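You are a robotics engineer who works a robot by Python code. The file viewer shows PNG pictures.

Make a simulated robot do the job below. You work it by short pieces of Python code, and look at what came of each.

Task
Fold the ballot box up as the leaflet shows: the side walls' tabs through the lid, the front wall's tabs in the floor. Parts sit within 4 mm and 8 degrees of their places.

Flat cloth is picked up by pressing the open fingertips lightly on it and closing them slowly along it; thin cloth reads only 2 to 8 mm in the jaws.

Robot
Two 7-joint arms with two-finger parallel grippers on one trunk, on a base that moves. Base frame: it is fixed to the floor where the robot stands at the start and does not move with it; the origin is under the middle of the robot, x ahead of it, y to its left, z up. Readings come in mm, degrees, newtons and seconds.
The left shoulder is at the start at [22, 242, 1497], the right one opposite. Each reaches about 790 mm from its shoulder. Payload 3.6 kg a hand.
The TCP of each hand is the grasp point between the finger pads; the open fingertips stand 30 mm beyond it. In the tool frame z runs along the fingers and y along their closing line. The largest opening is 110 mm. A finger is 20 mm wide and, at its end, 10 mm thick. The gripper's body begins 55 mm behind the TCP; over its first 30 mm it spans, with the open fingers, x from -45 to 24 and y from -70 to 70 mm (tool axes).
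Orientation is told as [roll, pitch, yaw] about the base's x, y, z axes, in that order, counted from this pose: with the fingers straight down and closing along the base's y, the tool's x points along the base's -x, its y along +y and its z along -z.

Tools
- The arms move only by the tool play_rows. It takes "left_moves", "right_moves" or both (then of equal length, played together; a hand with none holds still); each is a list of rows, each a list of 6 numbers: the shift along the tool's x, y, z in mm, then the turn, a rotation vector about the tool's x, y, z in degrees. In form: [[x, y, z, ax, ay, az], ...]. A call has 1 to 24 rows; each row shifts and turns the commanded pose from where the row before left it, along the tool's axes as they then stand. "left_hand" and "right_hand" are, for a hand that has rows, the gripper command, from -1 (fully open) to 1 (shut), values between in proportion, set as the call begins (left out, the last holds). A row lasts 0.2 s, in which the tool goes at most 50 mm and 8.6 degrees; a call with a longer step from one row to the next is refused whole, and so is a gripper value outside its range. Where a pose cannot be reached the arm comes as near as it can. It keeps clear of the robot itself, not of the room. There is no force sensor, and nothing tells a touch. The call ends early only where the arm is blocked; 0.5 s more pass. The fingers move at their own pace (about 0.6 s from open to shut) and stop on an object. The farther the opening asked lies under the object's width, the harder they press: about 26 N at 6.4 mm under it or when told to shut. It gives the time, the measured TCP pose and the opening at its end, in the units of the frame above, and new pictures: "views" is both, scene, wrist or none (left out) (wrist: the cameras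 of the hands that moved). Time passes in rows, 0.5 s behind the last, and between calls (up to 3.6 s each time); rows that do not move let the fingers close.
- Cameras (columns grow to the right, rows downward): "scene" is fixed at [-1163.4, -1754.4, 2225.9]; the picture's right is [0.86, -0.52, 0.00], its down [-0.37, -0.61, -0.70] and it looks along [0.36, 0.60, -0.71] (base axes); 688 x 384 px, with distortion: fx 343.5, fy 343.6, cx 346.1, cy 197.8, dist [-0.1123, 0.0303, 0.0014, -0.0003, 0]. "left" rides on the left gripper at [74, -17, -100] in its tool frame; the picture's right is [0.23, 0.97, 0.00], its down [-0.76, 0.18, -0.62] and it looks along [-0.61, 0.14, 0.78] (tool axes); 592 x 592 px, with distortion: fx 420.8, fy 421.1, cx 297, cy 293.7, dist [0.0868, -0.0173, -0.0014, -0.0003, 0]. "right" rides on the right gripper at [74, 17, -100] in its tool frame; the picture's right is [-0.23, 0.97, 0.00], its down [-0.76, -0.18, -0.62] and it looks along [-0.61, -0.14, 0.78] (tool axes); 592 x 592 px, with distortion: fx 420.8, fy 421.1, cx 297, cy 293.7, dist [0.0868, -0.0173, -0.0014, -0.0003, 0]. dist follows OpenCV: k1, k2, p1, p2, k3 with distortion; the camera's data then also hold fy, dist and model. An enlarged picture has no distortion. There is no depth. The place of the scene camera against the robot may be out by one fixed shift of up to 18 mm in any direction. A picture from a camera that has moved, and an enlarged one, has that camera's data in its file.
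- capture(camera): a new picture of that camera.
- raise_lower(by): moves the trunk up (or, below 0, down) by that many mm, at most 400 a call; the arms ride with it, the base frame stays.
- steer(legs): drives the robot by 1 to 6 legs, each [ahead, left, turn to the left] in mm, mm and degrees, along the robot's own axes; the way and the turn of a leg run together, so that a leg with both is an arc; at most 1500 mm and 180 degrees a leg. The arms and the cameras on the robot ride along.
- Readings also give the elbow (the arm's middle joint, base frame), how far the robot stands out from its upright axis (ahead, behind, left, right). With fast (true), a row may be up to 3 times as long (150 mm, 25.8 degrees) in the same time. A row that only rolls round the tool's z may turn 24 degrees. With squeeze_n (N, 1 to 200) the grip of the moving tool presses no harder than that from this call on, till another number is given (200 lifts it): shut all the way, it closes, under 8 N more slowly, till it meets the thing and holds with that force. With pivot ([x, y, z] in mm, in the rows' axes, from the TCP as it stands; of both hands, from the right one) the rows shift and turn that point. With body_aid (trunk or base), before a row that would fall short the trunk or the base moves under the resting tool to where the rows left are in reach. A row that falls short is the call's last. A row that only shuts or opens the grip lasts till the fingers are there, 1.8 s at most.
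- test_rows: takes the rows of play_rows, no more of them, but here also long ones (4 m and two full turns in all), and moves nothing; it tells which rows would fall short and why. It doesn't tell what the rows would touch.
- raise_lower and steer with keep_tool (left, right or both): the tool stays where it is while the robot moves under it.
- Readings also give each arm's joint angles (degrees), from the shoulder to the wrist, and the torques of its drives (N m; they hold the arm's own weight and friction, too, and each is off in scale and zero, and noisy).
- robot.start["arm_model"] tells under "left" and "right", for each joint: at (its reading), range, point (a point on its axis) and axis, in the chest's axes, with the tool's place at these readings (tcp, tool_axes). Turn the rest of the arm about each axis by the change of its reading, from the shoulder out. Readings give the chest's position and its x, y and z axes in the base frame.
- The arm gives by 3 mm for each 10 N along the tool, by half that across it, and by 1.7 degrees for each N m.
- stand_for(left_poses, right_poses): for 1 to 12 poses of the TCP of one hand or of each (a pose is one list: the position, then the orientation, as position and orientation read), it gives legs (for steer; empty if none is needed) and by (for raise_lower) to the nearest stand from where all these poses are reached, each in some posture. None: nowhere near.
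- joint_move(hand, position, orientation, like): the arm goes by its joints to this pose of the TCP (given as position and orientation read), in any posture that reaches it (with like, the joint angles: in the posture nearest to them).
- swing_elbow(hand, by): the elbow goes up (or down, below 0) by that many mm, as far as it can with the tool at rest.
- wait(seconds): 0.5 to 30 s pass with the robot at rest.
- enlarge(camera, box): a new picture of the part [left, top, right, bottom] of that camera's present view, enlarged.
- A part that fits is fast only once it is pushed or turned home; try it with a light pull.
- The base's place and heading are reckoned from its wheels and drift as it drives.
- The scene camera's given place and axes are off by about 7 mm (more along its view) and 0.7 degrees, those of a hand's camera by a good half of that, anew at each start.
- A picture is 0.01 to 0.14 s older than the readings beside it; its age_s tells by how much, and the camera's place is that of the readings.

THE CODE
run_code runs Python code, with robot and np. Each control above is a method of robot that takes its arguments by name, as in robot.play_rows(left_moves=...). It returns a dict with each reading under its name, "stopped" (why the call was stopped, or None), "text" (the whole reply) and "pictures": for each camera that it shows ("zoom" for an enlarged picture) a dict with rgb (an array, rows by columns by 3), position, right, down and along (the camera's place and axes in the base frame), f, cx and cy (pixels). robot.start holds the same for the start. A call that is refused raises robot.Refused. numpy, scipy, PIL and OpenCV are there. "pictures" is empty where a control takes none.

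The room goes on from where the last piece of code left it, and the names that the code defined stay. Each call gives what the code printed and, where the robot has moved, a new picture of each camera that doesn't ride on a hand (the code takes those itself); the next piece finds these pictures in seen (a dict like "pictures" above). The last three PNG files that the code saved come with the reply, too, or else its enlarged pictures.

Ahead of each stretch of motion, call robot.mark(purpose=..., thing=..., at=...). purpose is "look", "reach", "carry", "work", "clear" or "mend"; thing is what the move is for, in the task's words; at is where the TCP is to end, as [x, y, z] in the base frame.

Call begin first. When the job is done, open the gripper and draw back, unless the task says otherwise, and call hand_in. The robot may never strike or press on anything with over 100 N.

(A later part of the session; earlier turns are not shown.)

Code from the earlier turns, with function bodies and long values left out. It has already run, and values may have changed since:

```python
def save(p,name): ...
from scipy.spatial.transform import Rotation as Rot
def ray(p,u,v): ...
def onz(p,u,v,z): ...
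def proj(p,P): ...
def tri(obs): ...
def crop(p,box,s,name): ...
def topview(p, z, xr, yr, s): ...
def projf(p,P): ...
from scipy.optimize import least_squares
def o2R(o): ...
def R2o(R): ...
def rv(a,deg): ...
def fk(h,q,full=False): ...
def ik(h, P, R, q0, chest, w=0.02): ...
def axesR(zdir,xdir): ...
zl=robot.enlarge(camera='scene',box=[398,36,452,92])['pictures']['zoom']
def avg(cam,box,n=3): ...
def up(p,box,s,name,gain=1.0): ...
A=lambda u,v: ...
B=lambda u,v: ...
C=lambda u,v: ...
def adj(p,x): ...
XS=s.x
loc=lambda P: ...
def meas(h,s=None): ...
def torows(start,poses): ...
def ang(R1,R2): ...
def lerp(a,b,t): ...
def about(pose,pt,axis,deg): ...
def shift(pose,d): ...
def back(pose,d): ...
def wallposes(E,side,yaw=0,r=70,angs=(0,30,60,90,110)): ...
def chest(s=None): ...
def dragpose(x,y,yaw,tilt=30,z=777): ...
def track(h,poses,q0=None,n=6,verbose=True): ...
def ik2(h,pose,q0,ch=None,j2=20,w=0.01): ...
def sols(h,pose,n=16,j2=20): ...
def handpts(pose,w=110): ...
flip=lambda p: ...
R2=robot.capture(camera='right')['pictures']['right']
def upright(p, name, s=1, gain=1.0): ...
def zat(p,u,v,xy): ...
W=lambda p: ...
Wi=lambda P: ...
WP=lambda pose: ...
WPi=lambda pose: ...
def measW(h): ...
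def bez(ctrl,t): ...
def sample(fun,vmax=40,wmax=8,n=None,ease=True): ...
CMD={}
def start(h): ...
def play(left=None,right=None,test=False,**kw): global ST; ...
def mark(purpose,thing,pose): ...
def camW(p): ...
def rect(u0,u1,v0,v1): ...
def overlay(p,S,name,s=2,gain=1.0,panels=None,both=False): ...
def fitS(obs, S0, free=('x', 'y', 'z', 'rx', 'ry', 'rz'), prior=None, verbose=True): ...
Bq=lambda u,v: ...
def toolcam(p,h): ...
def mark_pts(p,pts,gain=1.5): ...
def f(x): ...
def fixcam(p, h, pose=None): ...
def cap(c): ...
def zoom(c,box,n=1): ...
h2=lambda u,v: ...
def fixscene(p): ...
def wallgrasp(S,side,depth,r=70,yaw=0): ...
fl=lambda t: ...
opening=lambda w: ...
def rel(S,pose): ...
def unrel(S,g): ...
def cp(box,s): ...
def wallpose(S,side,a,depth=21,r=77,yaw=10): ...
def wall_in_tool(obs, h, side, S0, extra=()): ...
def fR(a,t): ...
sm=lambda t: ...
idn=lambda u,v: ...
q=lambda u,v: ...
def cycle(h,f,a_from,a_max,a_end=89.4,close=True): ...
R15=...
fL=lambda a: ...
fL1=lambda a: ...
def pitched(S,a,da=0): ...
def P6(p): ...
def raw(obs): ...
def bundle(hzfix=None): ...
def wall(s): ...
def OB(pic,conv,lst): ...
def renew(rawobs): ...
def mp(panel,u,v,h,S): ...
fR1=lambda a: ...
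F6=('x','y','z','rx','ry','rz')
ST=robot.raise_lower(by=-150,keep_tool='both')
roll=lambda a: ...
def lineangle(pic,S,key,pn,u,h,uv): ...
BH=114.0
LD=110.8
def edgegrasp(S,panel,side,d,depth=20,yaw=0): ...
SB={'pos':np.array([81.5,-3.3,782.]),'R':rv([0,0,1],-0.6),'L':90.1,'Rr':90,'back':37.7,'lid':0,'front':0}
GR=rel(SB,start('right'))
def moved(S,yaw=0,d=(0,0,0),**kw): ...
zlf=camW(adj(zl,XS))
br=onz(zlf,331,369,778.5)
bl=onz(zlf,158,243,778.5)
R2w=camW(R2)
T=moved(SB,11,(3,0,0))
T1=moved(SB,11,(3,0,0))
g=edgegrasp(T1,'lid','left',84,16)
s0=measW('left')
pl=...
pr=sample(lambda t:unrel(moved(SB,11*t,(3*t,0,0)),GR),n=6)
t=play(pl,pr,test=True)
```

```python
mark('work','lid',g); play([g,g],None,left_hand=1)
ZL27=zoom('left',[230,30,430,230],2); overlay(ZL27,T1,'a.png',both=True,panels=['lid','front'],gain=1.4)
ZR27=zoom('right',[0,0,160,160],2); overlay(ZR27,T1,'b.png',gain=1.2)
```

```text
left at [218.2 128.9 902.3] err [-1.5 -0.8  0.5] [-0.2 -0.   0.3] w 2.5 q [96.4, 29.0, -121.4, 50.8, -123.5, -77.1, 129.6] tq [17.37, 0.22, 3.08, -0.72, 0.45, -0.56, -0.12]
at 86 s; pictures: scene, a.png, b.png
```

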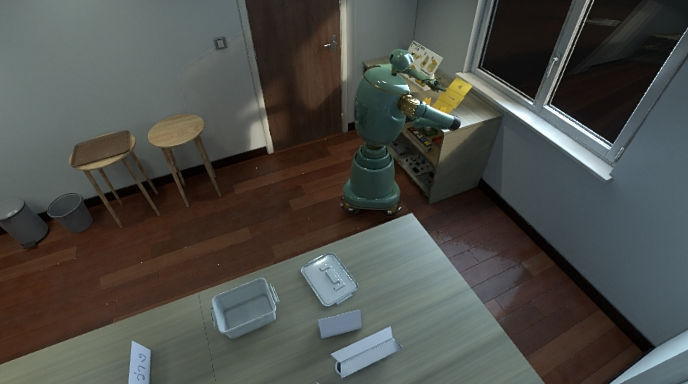

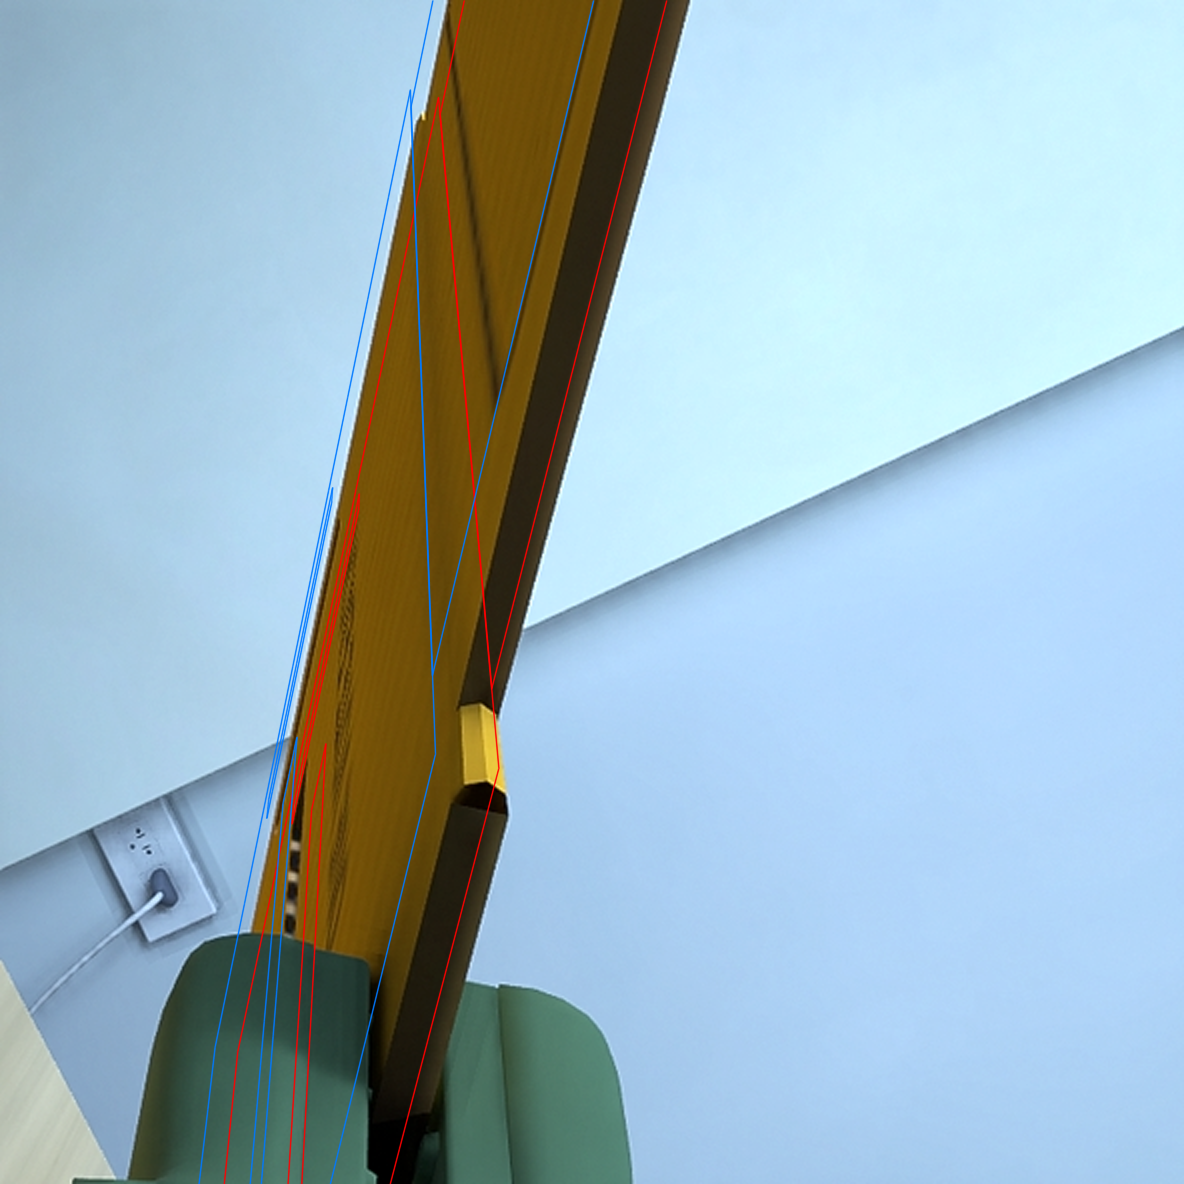

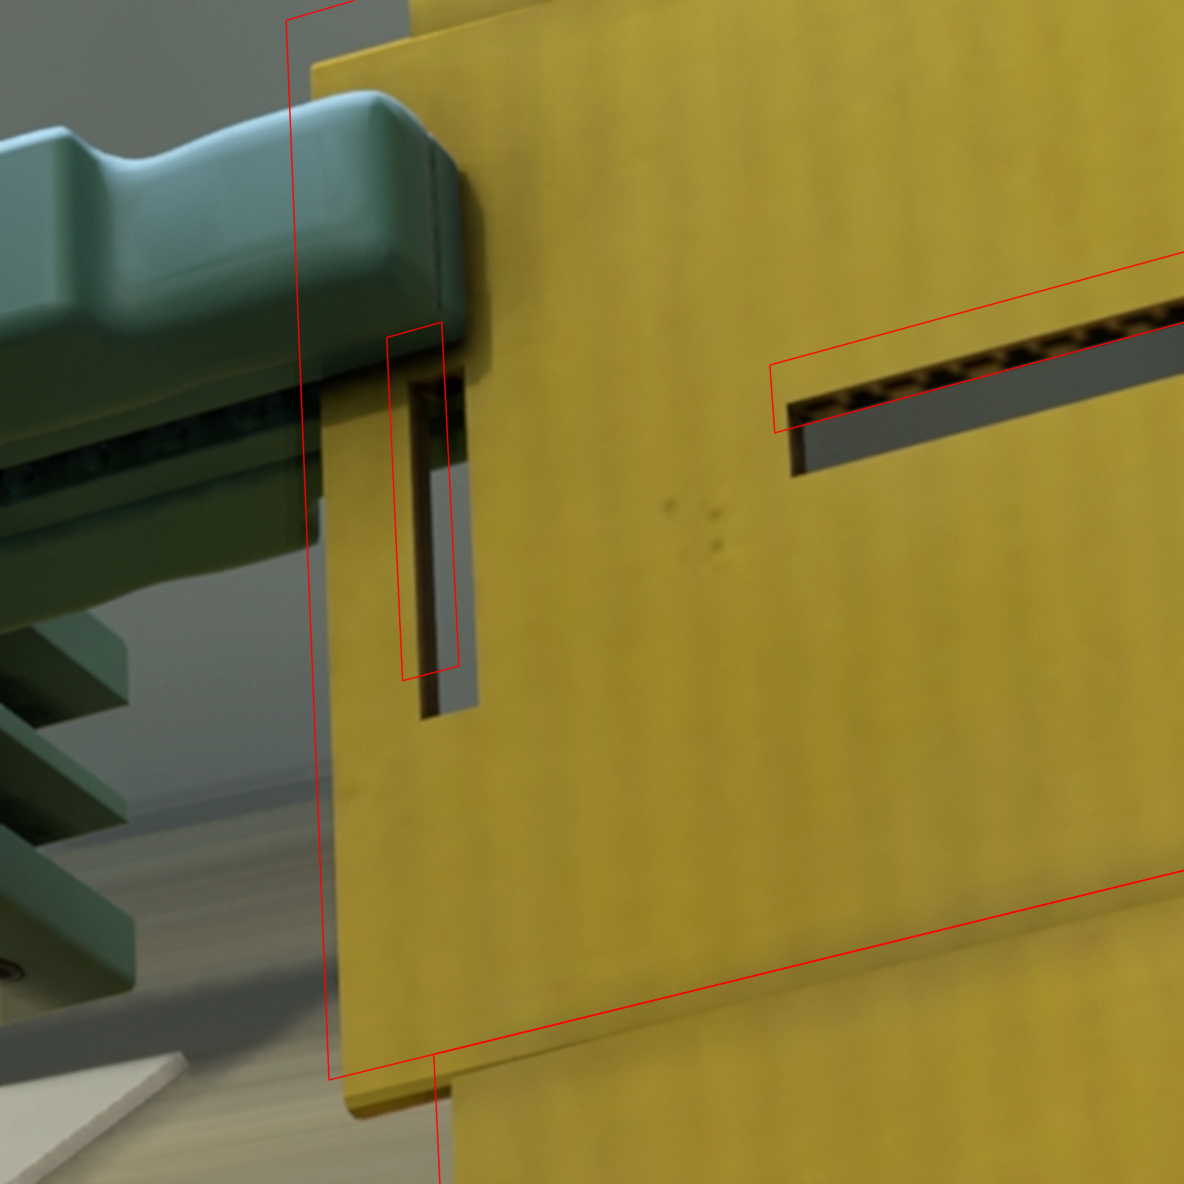

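```python
gL2=start('left'); gR2=start('right')
HL=gL2[0]+gL2[1]@np.array([-200.,0.5,0]); evT=T1['R'][:,1]
print('crease by left hand',rel(T1,(HL,np.eye(3)))[0])
DY=-10.4; DP=np.array([46.,0,0])
def carry(p,t): return shift(about(p,T1['pos'],[0,0,1],DY*t),DP*t)
fl=lambda t:carry(about(gL2,HL,-evT,(87-37.7)*t),t)
pl=sample(fl,vmax=25,wmax=6); 
# same time steps for both hands
n=len(pl); w_=np.ones(n); w_[0]=w_[-1]=.5; ts=np.cumsum(w_)/w_.sum()
pl=[fl(t) for t in ts]; pr=[carry(gR2,t) for t in ts]
F=moved(T1,DY,DP,back=87)
t=play(pl,pr,test=True)
fw=[edgegrasp(dict(F,front=a),'front','right',60,20) for a in (0,70,143,92)]
print(robot.test_rows(right_moves=torows(gR2,[pr[-1],back(pr[-1],60),shift(back(fw[0],60),[-90,0,-80]),back(fw[0],40)]+fw))['text'])
if 'every row' in t['text']:
    mark('work','back wall',pl[-1]); play(pl,pr)
    L28=cap('left'); R28=cap('right'); overlay(L28,F,'a.png',both=True); overlay(R28,F,'b.png')
```

```text
crease by left hand [ -1.6 106.4  -2.1]
every row is in reach
every row is in reach
left at [140.3 102.1 979.1] err [ 0.4 -1.  -0.5] [-0.1 -0.1 -0.2] w 2.5 q [107.3, 40.5, -117.6, 78.6, -136.7, -68.1, 82.5] tq [16.15, -0.86, 4.45, 0.35, 0.38, -0.34, -0.04]
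right at [ 33.9 -83.3 857.4] err [-0.2  0.   0.4] [-0.4  0.2 -0.2] w 1.9 q [76.0, 25.8, -112.7, 123.7, 16.5, -135.4, -26.0] tq [12.92, -0.57, 6.0, 3.28, -1.44, -0.92, 0.16]
at 89 s; pictures: scene, a.png, b.png
```

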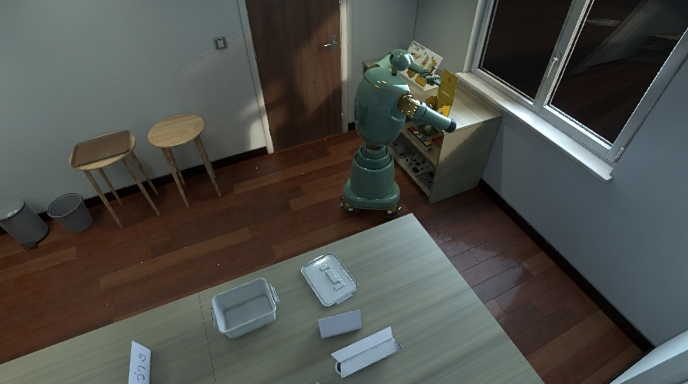

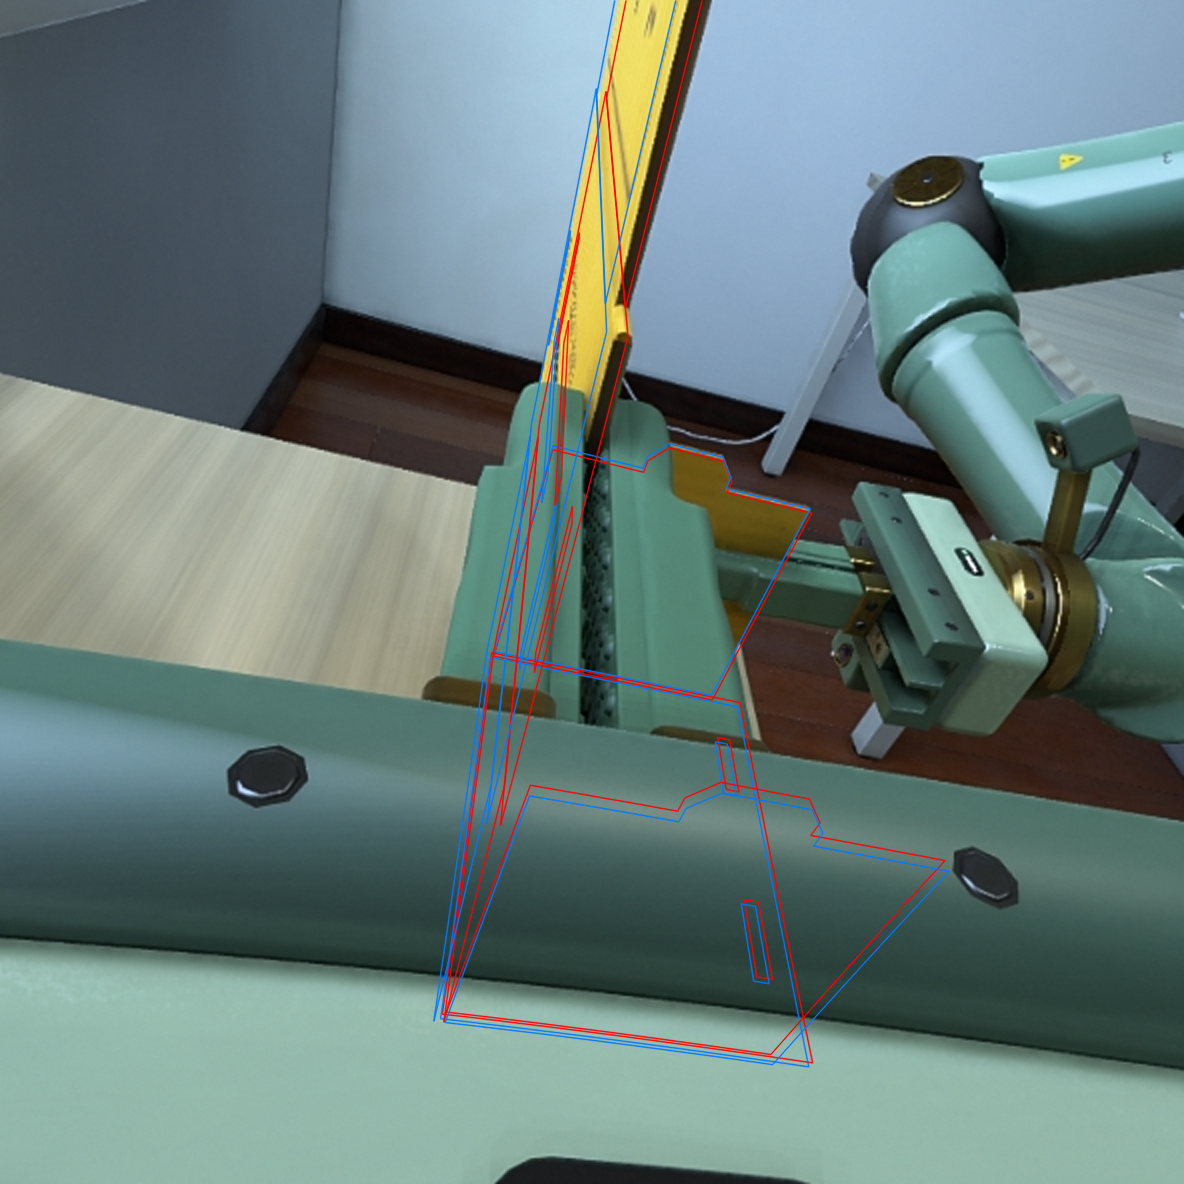

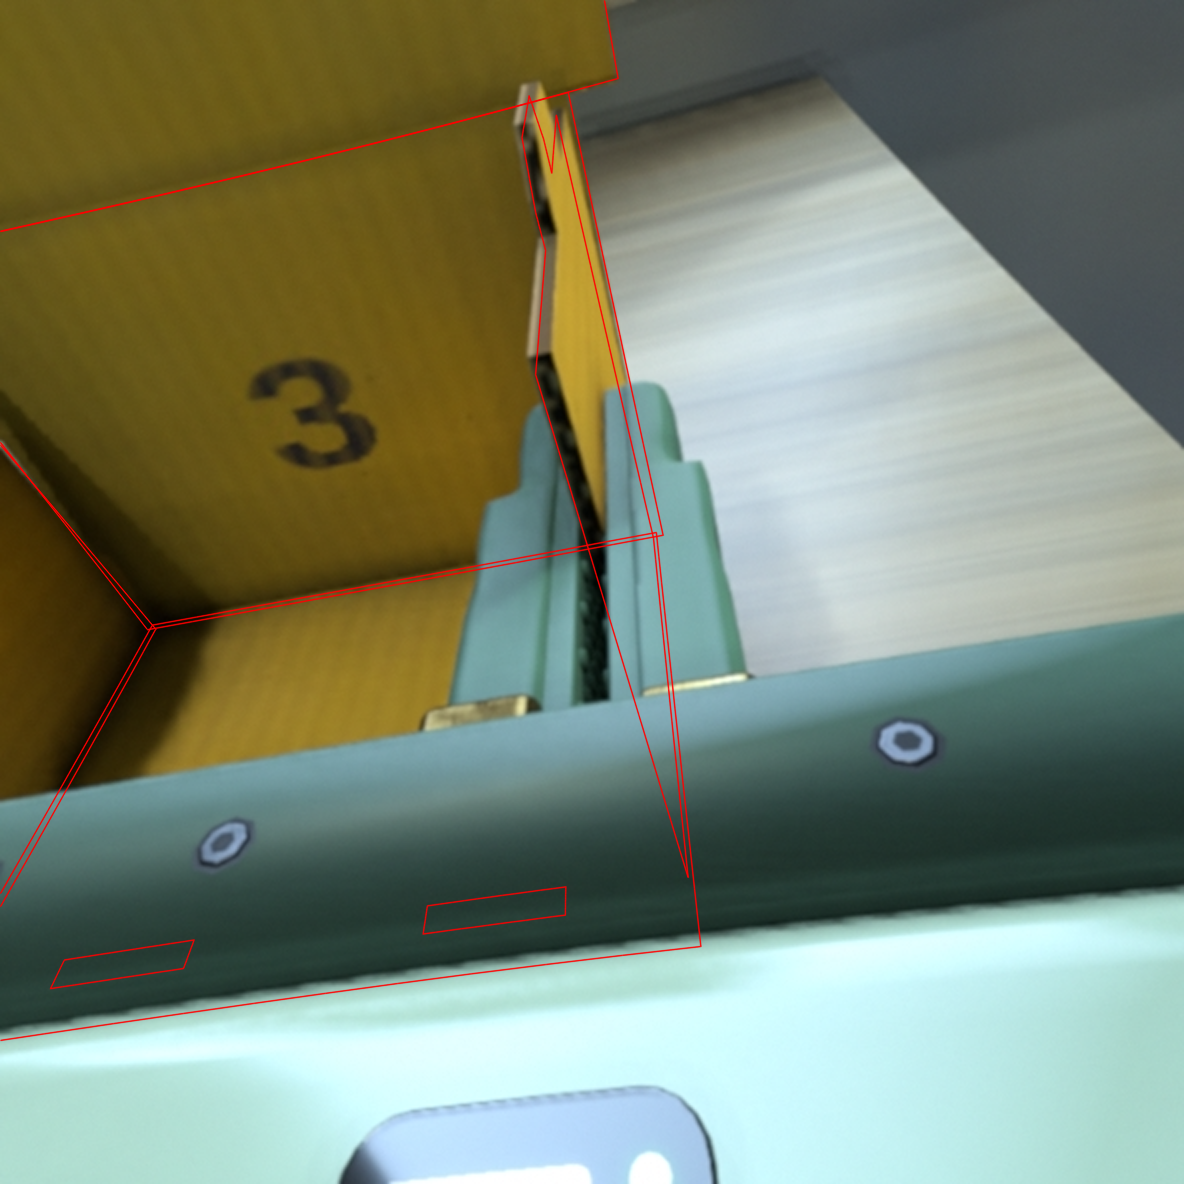

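```python
gL3=back(start('left'),6.2)
mark('work','lid',gL3)
play([start('left'),gL3],None,left_hand=opening(9))
play([gL3],None,left_hand=1)
ZR29=zoom('right',[240,15,340,115],3); up(ZR29,(0,0,592,592),2,'a.png',1.2)
ZR30=zoom('right',[0,0,340,340],2); up(ZR30,(0,0,592,592),2,'b.png',1.5)
ZL29=zoom('left',[230,30,430,230],2); up(ZL29,(0,0,592,592),2,'c.png',1.0)
```

```text
left at [140.2 108.2 979. ] err [ 0.3 -1.1 -0.6] [-0.2 -0.1 -0.3] w 8.9 q [107.1, 41.1, -117.7, 78.1, -136.6, -69.3, 83.0] tq [15.82, 0.06, 4.66, -0.52, 0.63, -0.51, -0.13]
left at [139.1 107.6 979. ] err [-0.9 -1.7 -0.6] [-0.2 -0.2 -0.2] w 2.1 q [107.2, 41.2, -117.7, 78.4, -136.7, -69.0, 82.7] tq [16.26, -0.05, 4.86, -0.11, 0.7, -0.46, -0.02]
at 90 s; pictures: scene, a.png, b.png, c.png
```

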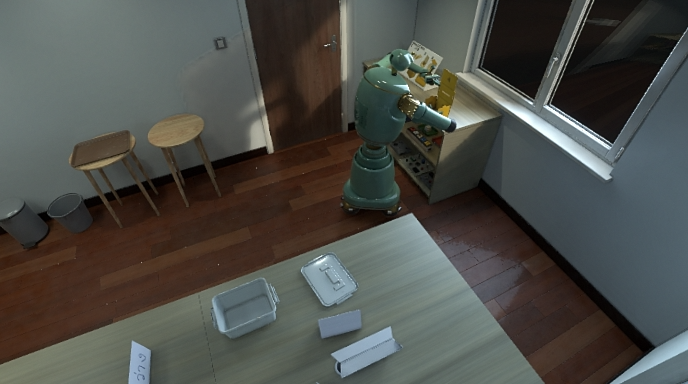

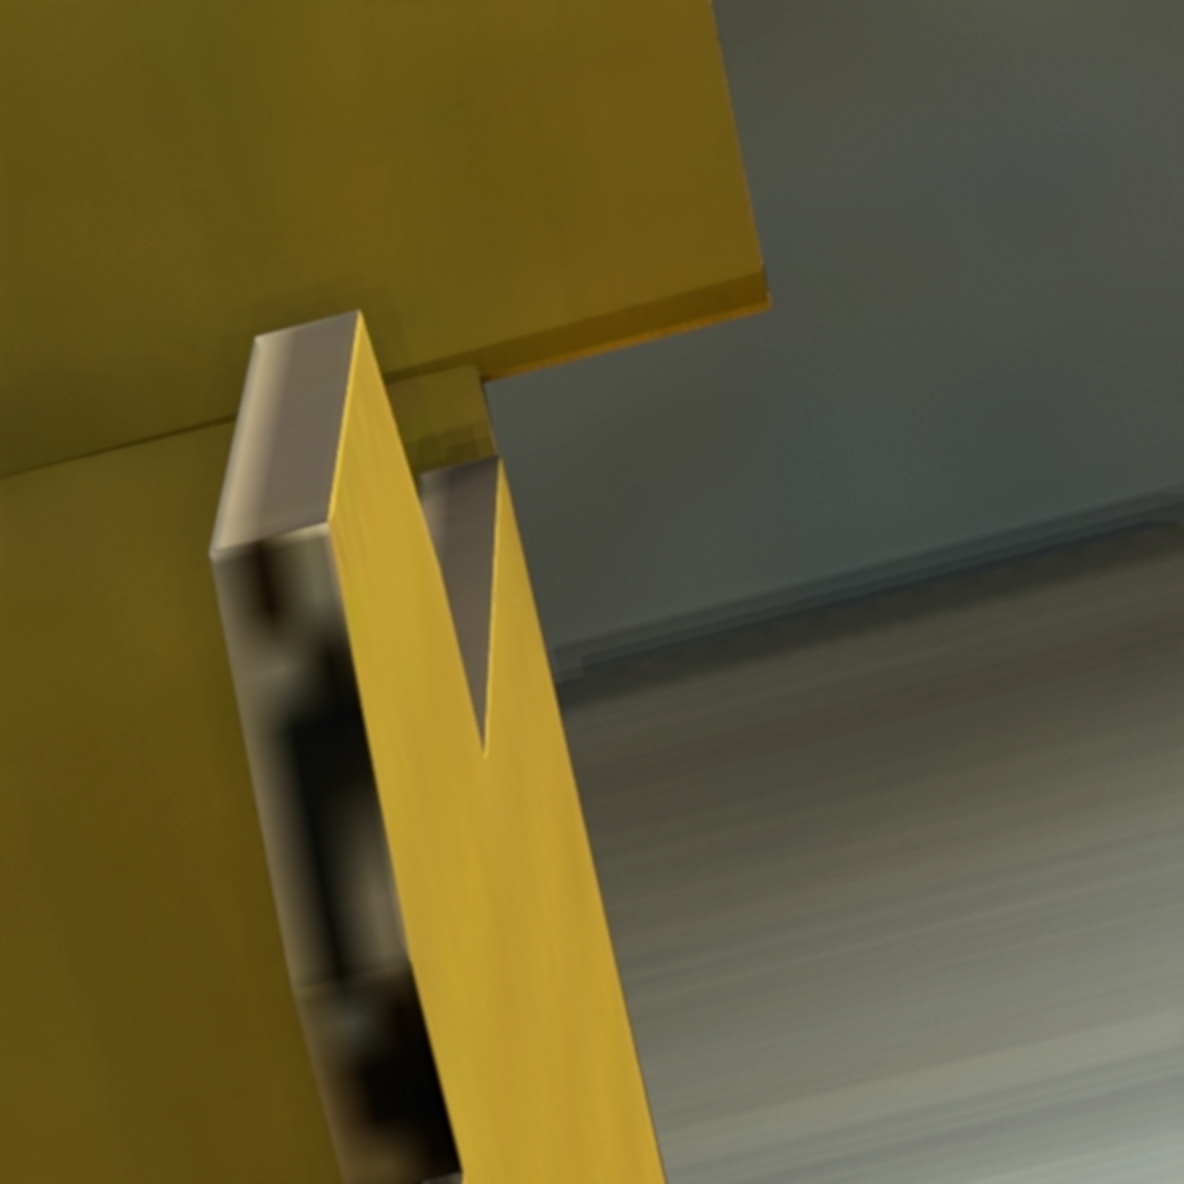

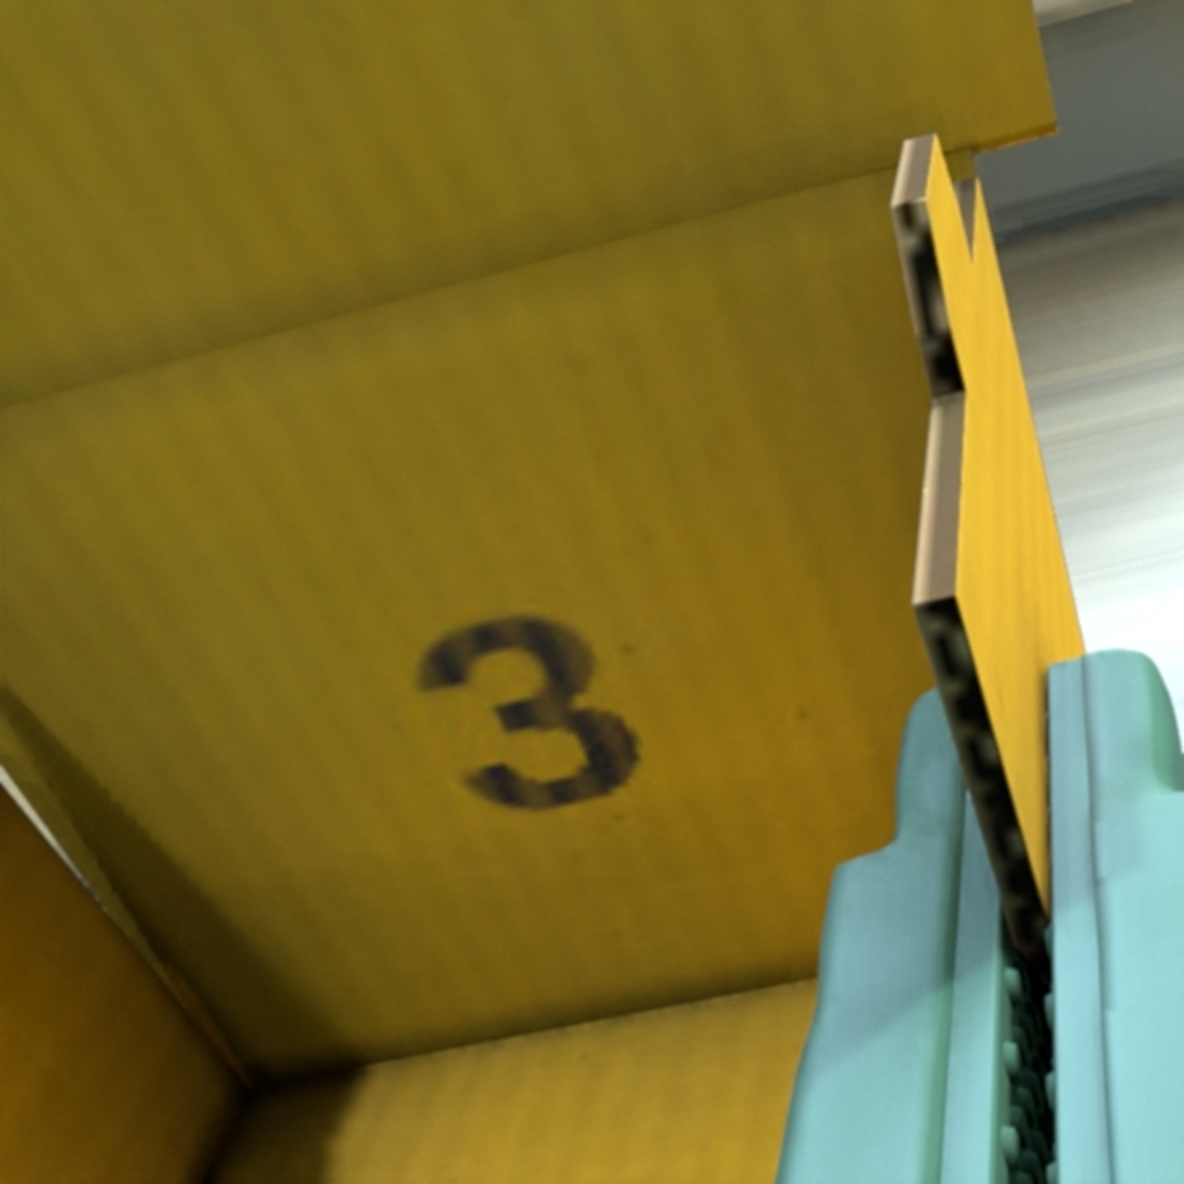

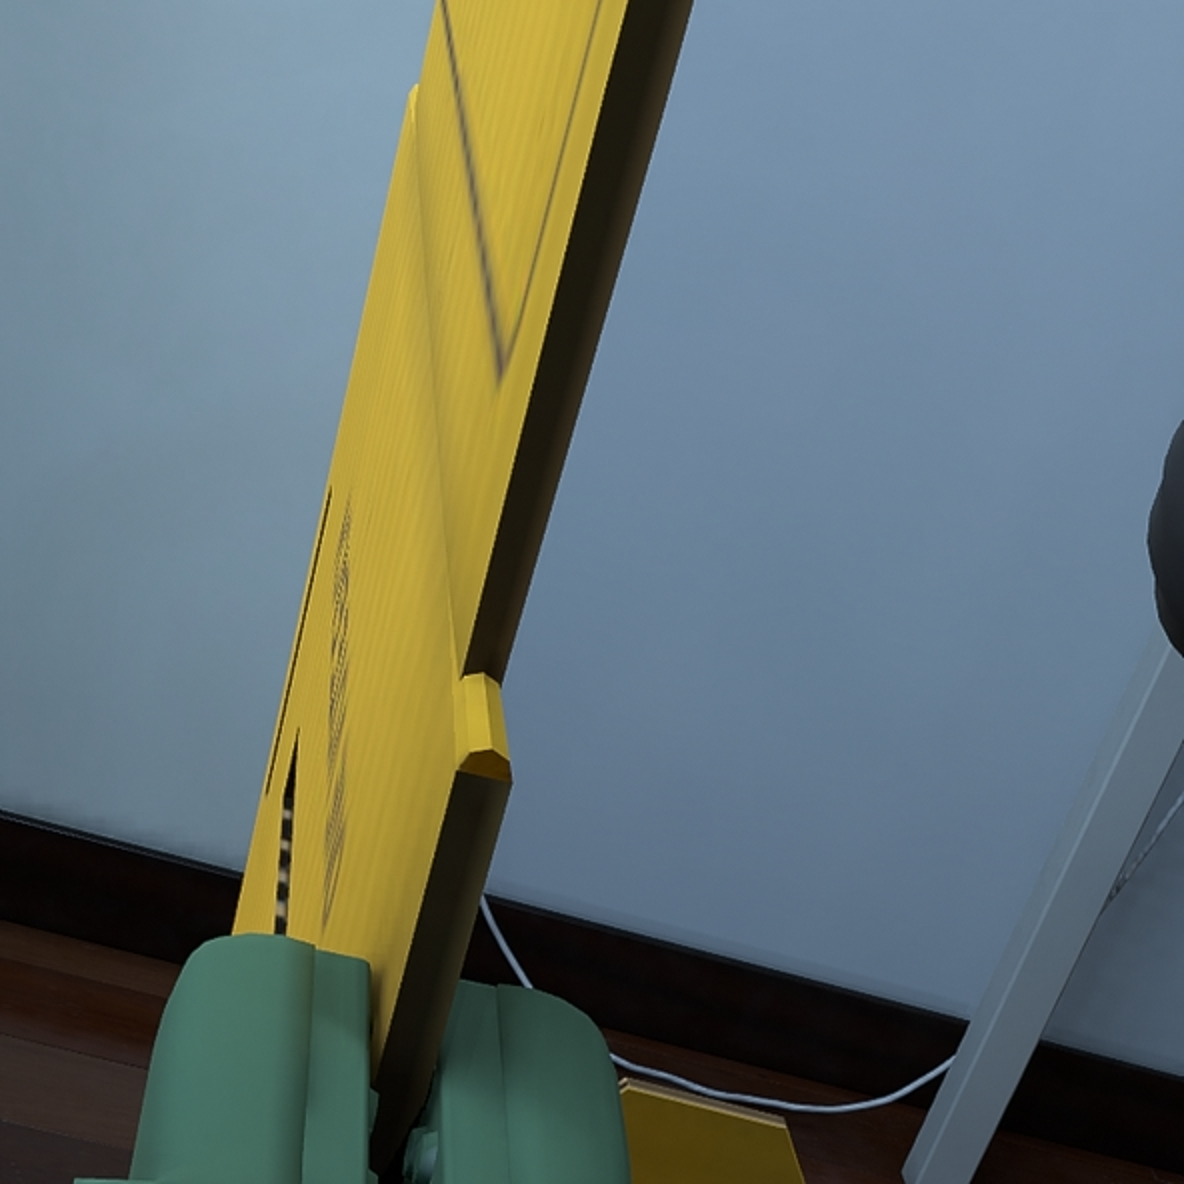

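```python
ZR31=zoom('right',[0,200,130,330],3); up(ZR31,(0,0,592,592),2,'a.png',2.0)
sc=zoom('scene',[425,65,475,125],2); up(sc,(150,0,550,382),3,'b.png',1.3)
```

```text
at 90 s; pictures: a.png, b.png
```

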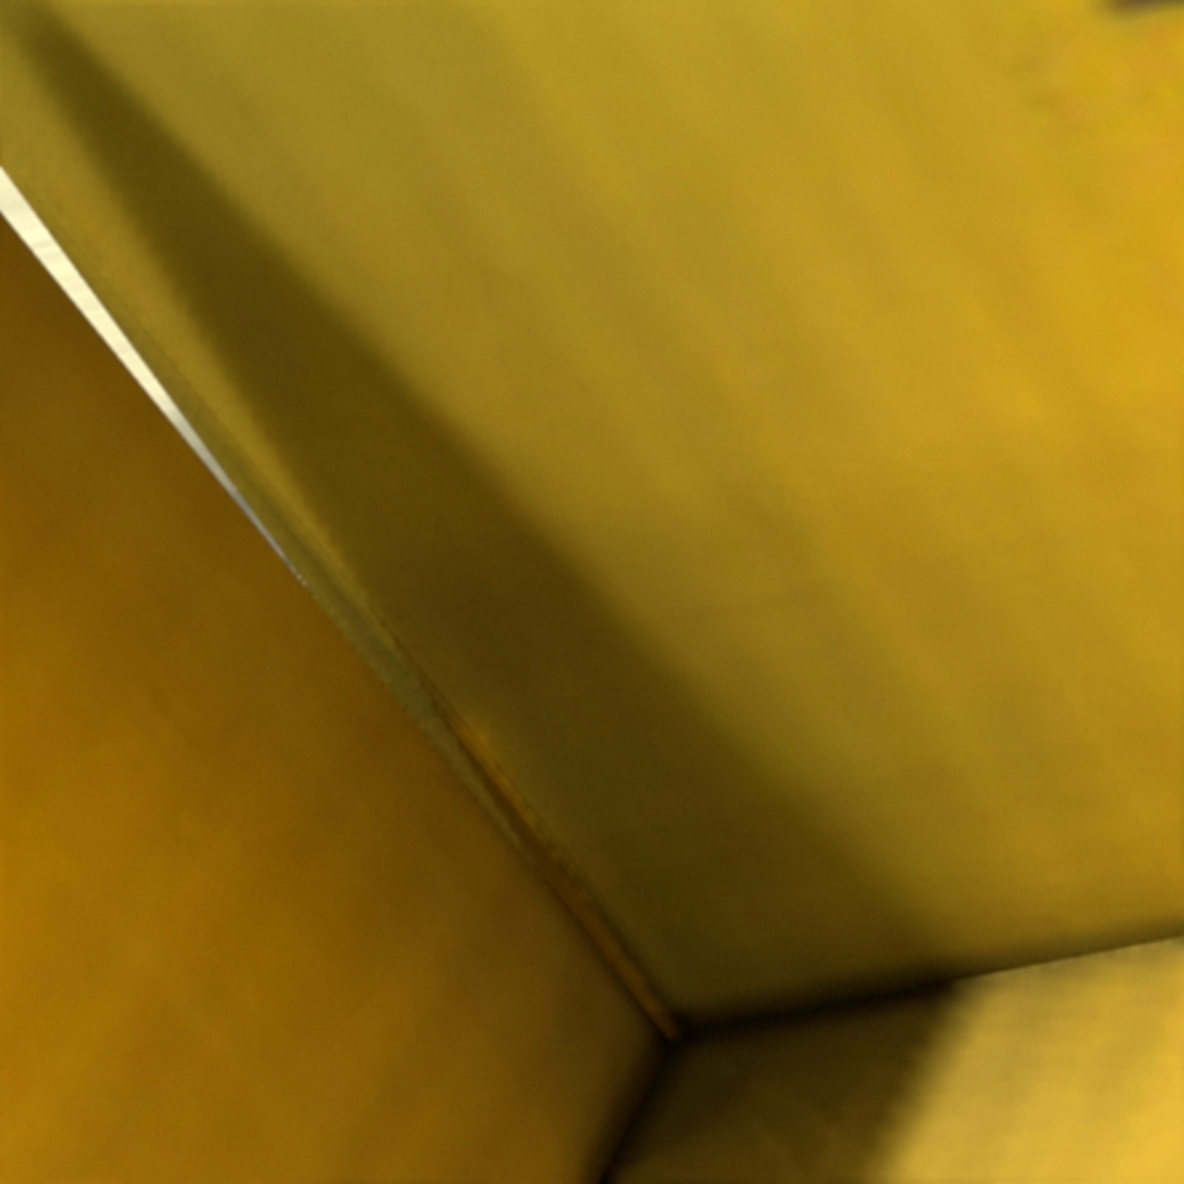

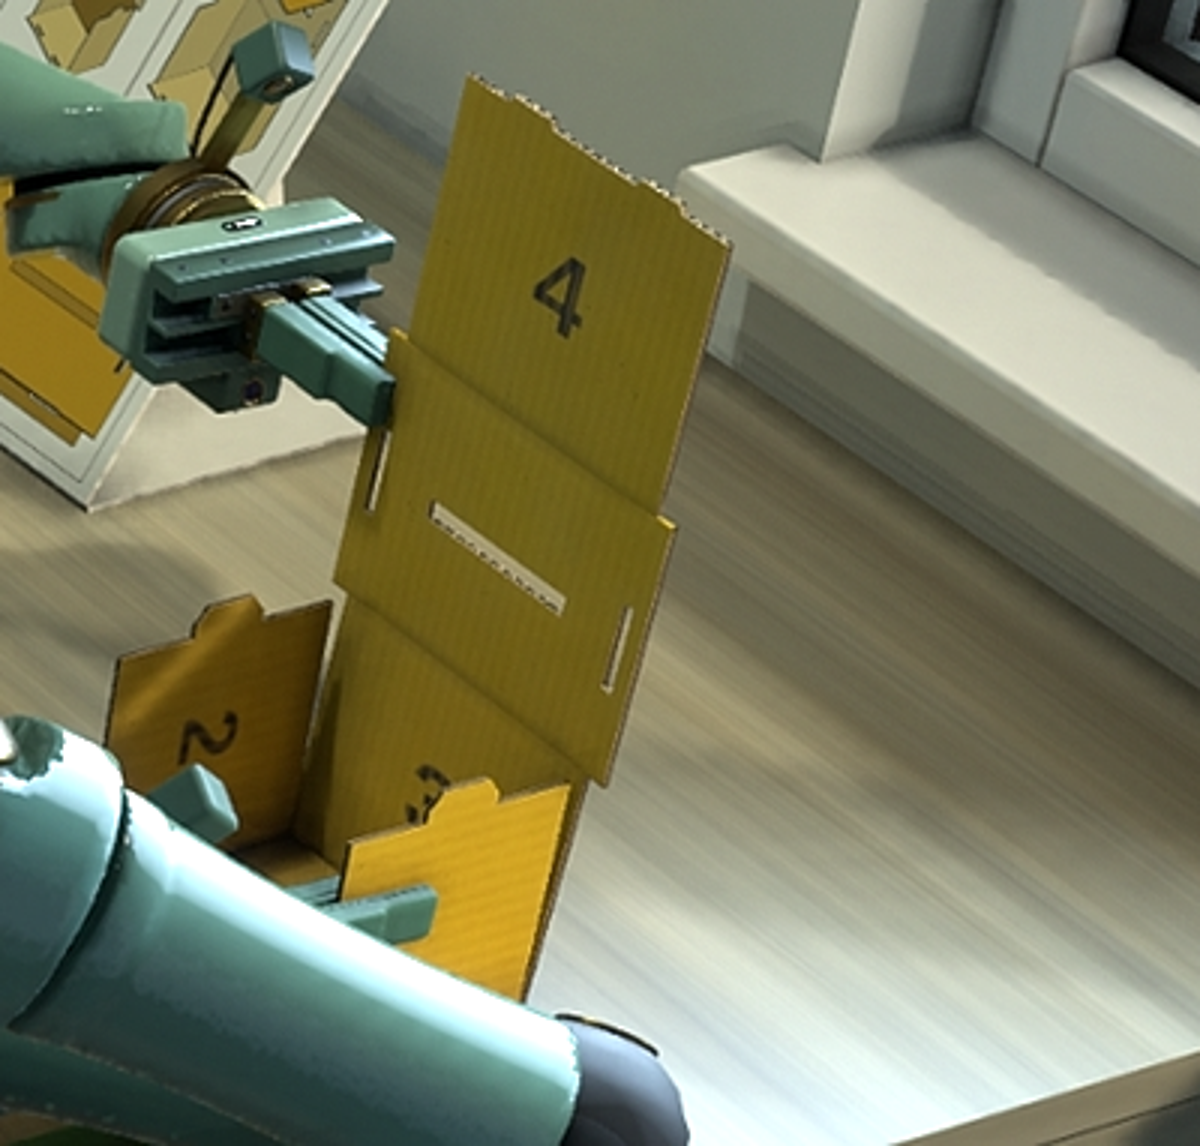

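```python
def fitG(pts,lines,S0,free,prior=None):
    # pts as in fitS; lines: (pic,panel,(u,v),(u,v),h,px,py)
    def mk(x):
        d=dict(zip(free,x)); S=dict(S0)
        S['pos']=S0['pos']+np.array([d.get(a,0) for a in 'xyz'])
        S['R']=Rot.from_rotvec(np.radians([d.get(a,0) for a in('rx','ry','rz')])).as_matrix()@S0['R']
        for a in('L','Rr','back','lid','front'):
            if a in d: S[a]=S0.get(a,0)+d[a]
        return S
    def f(x):
        S=mk(x); r=list(np.ravel([(projf(o[0],mp(o[1],o[2],o[3],o[4],S))[0]-o[5:7])*420/o[0]['f'] for o in pts]))
        for pic,pn,a,b,h,px,py in lines:
            A_=mp(pn,*a,h,S)-pic['position']; B_=mp(pn,*b,h,S)-pic['position']; n=np.cross(A_,B_); n/=np.linalg.norm(n)
            r.append(2*420*(ray(pic,px,py)[1]@n))
        return np.r_[r,[0.4*x[i]/prior[a] for i,a in enumerate(free) if prior and a in prior]]
    s=least_squares(f,np.zeros(len(free)),loss='soft_l1'); S=mk(s.x)
    print('pos',S['pos'],'rot',np.round(np.degrees(Rot.from_matrix(S['R']).as_rotvec()),2).tolist(),{a:round(float(S[a]),2) for a in('L','Rr','back','lid','front') if a in S},'res',np.round(s.fun,1))
    return S
pts=OB(ZR30,h2,[('R',-43.8,-204.8,0,905,142),('R',-43.8,-204.8,-3,936,133),('R',-66,-204.8,0,892,206),('R',-66,-204.8,-3,927,197),('R',-72.4,-191.8,0,933,398),('R',-72.4,-191.8,-3,965,390),('R',-108.5,-191.8,0,913,605),('R',-108.5,-191.8,-3,956,596),('R',-1.3,-191.8,-3,978,177)])
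pts+=[(ZR29,'lid',114.2,-92.4,0,*h2(762,268)),(ZR29,'back',112.8,-82,0,*h2(478,365)),(ZR31,'floor',-1.2,79.1,0,*h2(677,1040))]
lines=[(ZR31,'L',(-1.25,90),(-1.25,150),0,*h2(0,210)),(ZR31,'L',(-1.25,90),(-1.25,150),0,*h2(305,583)),(ZR31,'back',(10,82),(90,82),0,*h2(0,165)),(ZR31,'back',(10,82),(90,82),0,*h2(305,583)),
(ZR30,'back',(113.4,-50),(113.4,50),0,*h2(0,408)),(ZR30,'back',(113.4,-50),(113.4,50),0,*h2(880,176)),(ZR30,'floor',(-0.9,-50),(-0.9,50),0,*h2(815,978)),(ZR30,'floor',(-0.9,-50),(-0.9,50),0,*h2(400,1060)),(ZR30,'floor',(-10,79.1),(-80,79.1),0,*h2(203,1180))]
Sf=fitG(pts,lines,F,F6+('L','Rr','back'),prior={'rx':.5,'ry':.5})
```

```text
pos [131.1  -2.  782.8] rot [-0.15, 0.42, 0.25] {'L': 89.17, 'Rr': 89.68, 'back': 87.11, 'lid': 0.0, 'front': 0.0} res [ 0.5  0.6  0.2  0.9  0.2  0.6 -0.1  0.6  0.1  0.3  0.4  0.3 -0.3 -0.8
 -0.4 -0.9  0.3  0.2 -0.1 -2.2  0.2  0.   0.2 -0.4  0.1 -0.1  0.9  0.2
 -0.1 -2.9  0.6 -0.5  0.4 -0.1  0.3]
at 90 s; pictures: none, as the robot has not moved
```

```python
gL4=shift(start('left'),[0,0,-1.2]); sr=start('right')
out=shift(back(sr,110),[0,0,15])
pr=[sr,sr]+sample(lambda t:lerp(sr,out,t),vmax=35)
mark('clear','right side wall',out)
play([gL4],pr,right_hand=opening(30))
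R32=cap('right'); F2=dict(F,pos=np.array([131,-2.5,782.5]),R=np.eye(3),L=89.5); overlay(R32,F2,'a.png',gain=1.3)
```

```text
left at [140.6 108.7 977.8] err [ 0.7 -0.6 -0.6] [-0.2  0.1 -0.1] w 2.0 q [107.4, 41.2, -117.7, 78.5, -136.7, -68.9, 83.0] tq [16.09, -0.64, 4.63, -0.56, 0.6, -0.47, -0.14]
right at [-33.7 -82.7 867.8] err [ 42.   1. -10.] [-0.2  0.1 -0.1] w 30.3 q [65.1, 25.9, -110.0, 133.3, 14.7, -150.2, -27.0] tq [9.41, -1.06, 4.15, 4.18, -0.95, -0.68, 0.06]
at 92 s; pictures: scene, a.png
```

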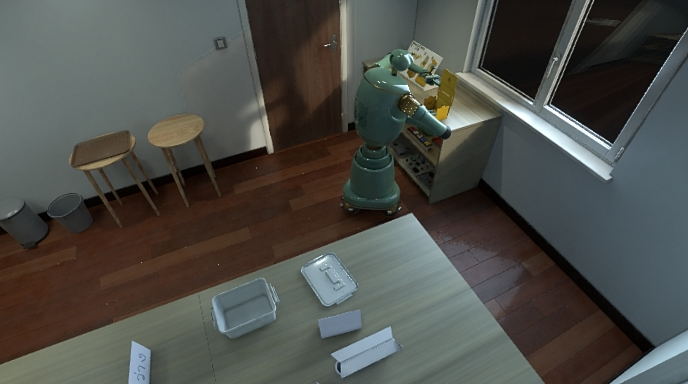

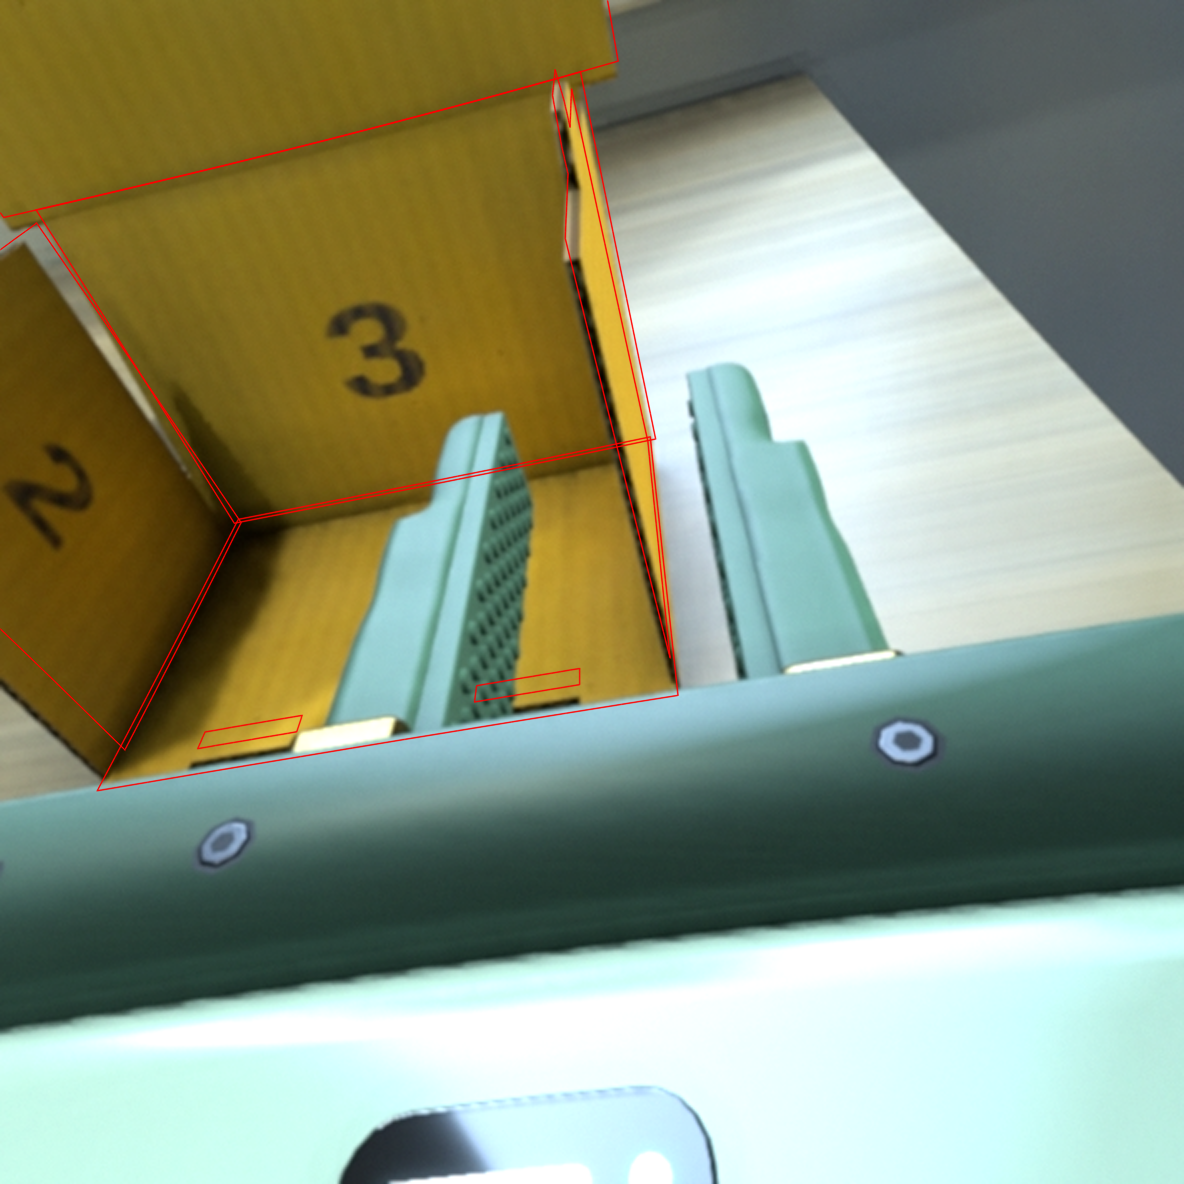

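```python
print(ST['text'][:900]); CMD.pop('right')
ZR33=zoom('right',[0,20,400,420],2); up(ZR33,(0,0,592,592),2,'a.png',1.5)
ZR34=zoom('right',[0,80,130,210],3); up(ZR34,(0,0,592,592),2,'b.png',1.8)
ZR35=zoom('right',[240,20,360,140],3); up(ZR35,(0,0,592,592),2,'c.png',1.1)
```

```text
t: 91.8
left_position: [677.8, -54.4, 977.8]
left_orientation: [93.1, 86.9, 176.3]
left_grip_width: 2.0
left_joint angles: [107.4, 41.2, -117.7, 78.5, -136.7, -68.9, 83.0]
left_joint torques: [16.09, -0.64, 4.63, -0.56, 0.6, -0.47, -0.14]
left_elbow: [480.4, 287.5, 1094.3]
right_position: [482.3, -224.2, 867.8]
right_orientation: [-2.2, 86.9, 171.2]
right_grip_width: 30.3
right_joint angles: [65.1, 25.9, -110.0, 133.3, 14.7, -150.2, -27.0]
right_joint torques: [9.41, -1.06, 4.15, 4.18, -0.95, -0.68, 0.06]
right_elbow: [362.5, -486.2, 899.9]
right hand out of reach, approached as far as the arm can: row 6 (row 6: the arm would meet the robot's body; short by 28.0 mm and 0.0 degrees)
left joints allow a turn about the tool's z of: [270.0, -100.0]
right joints allow a turn about the tool's z of: [190.0, -30.0]
trunk travel left (down, up): [-210.0, 553.0]
robot x, y, heading: [75.9, -94.9,
at 92 s; pictures: a.png, b.png, c.png
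```

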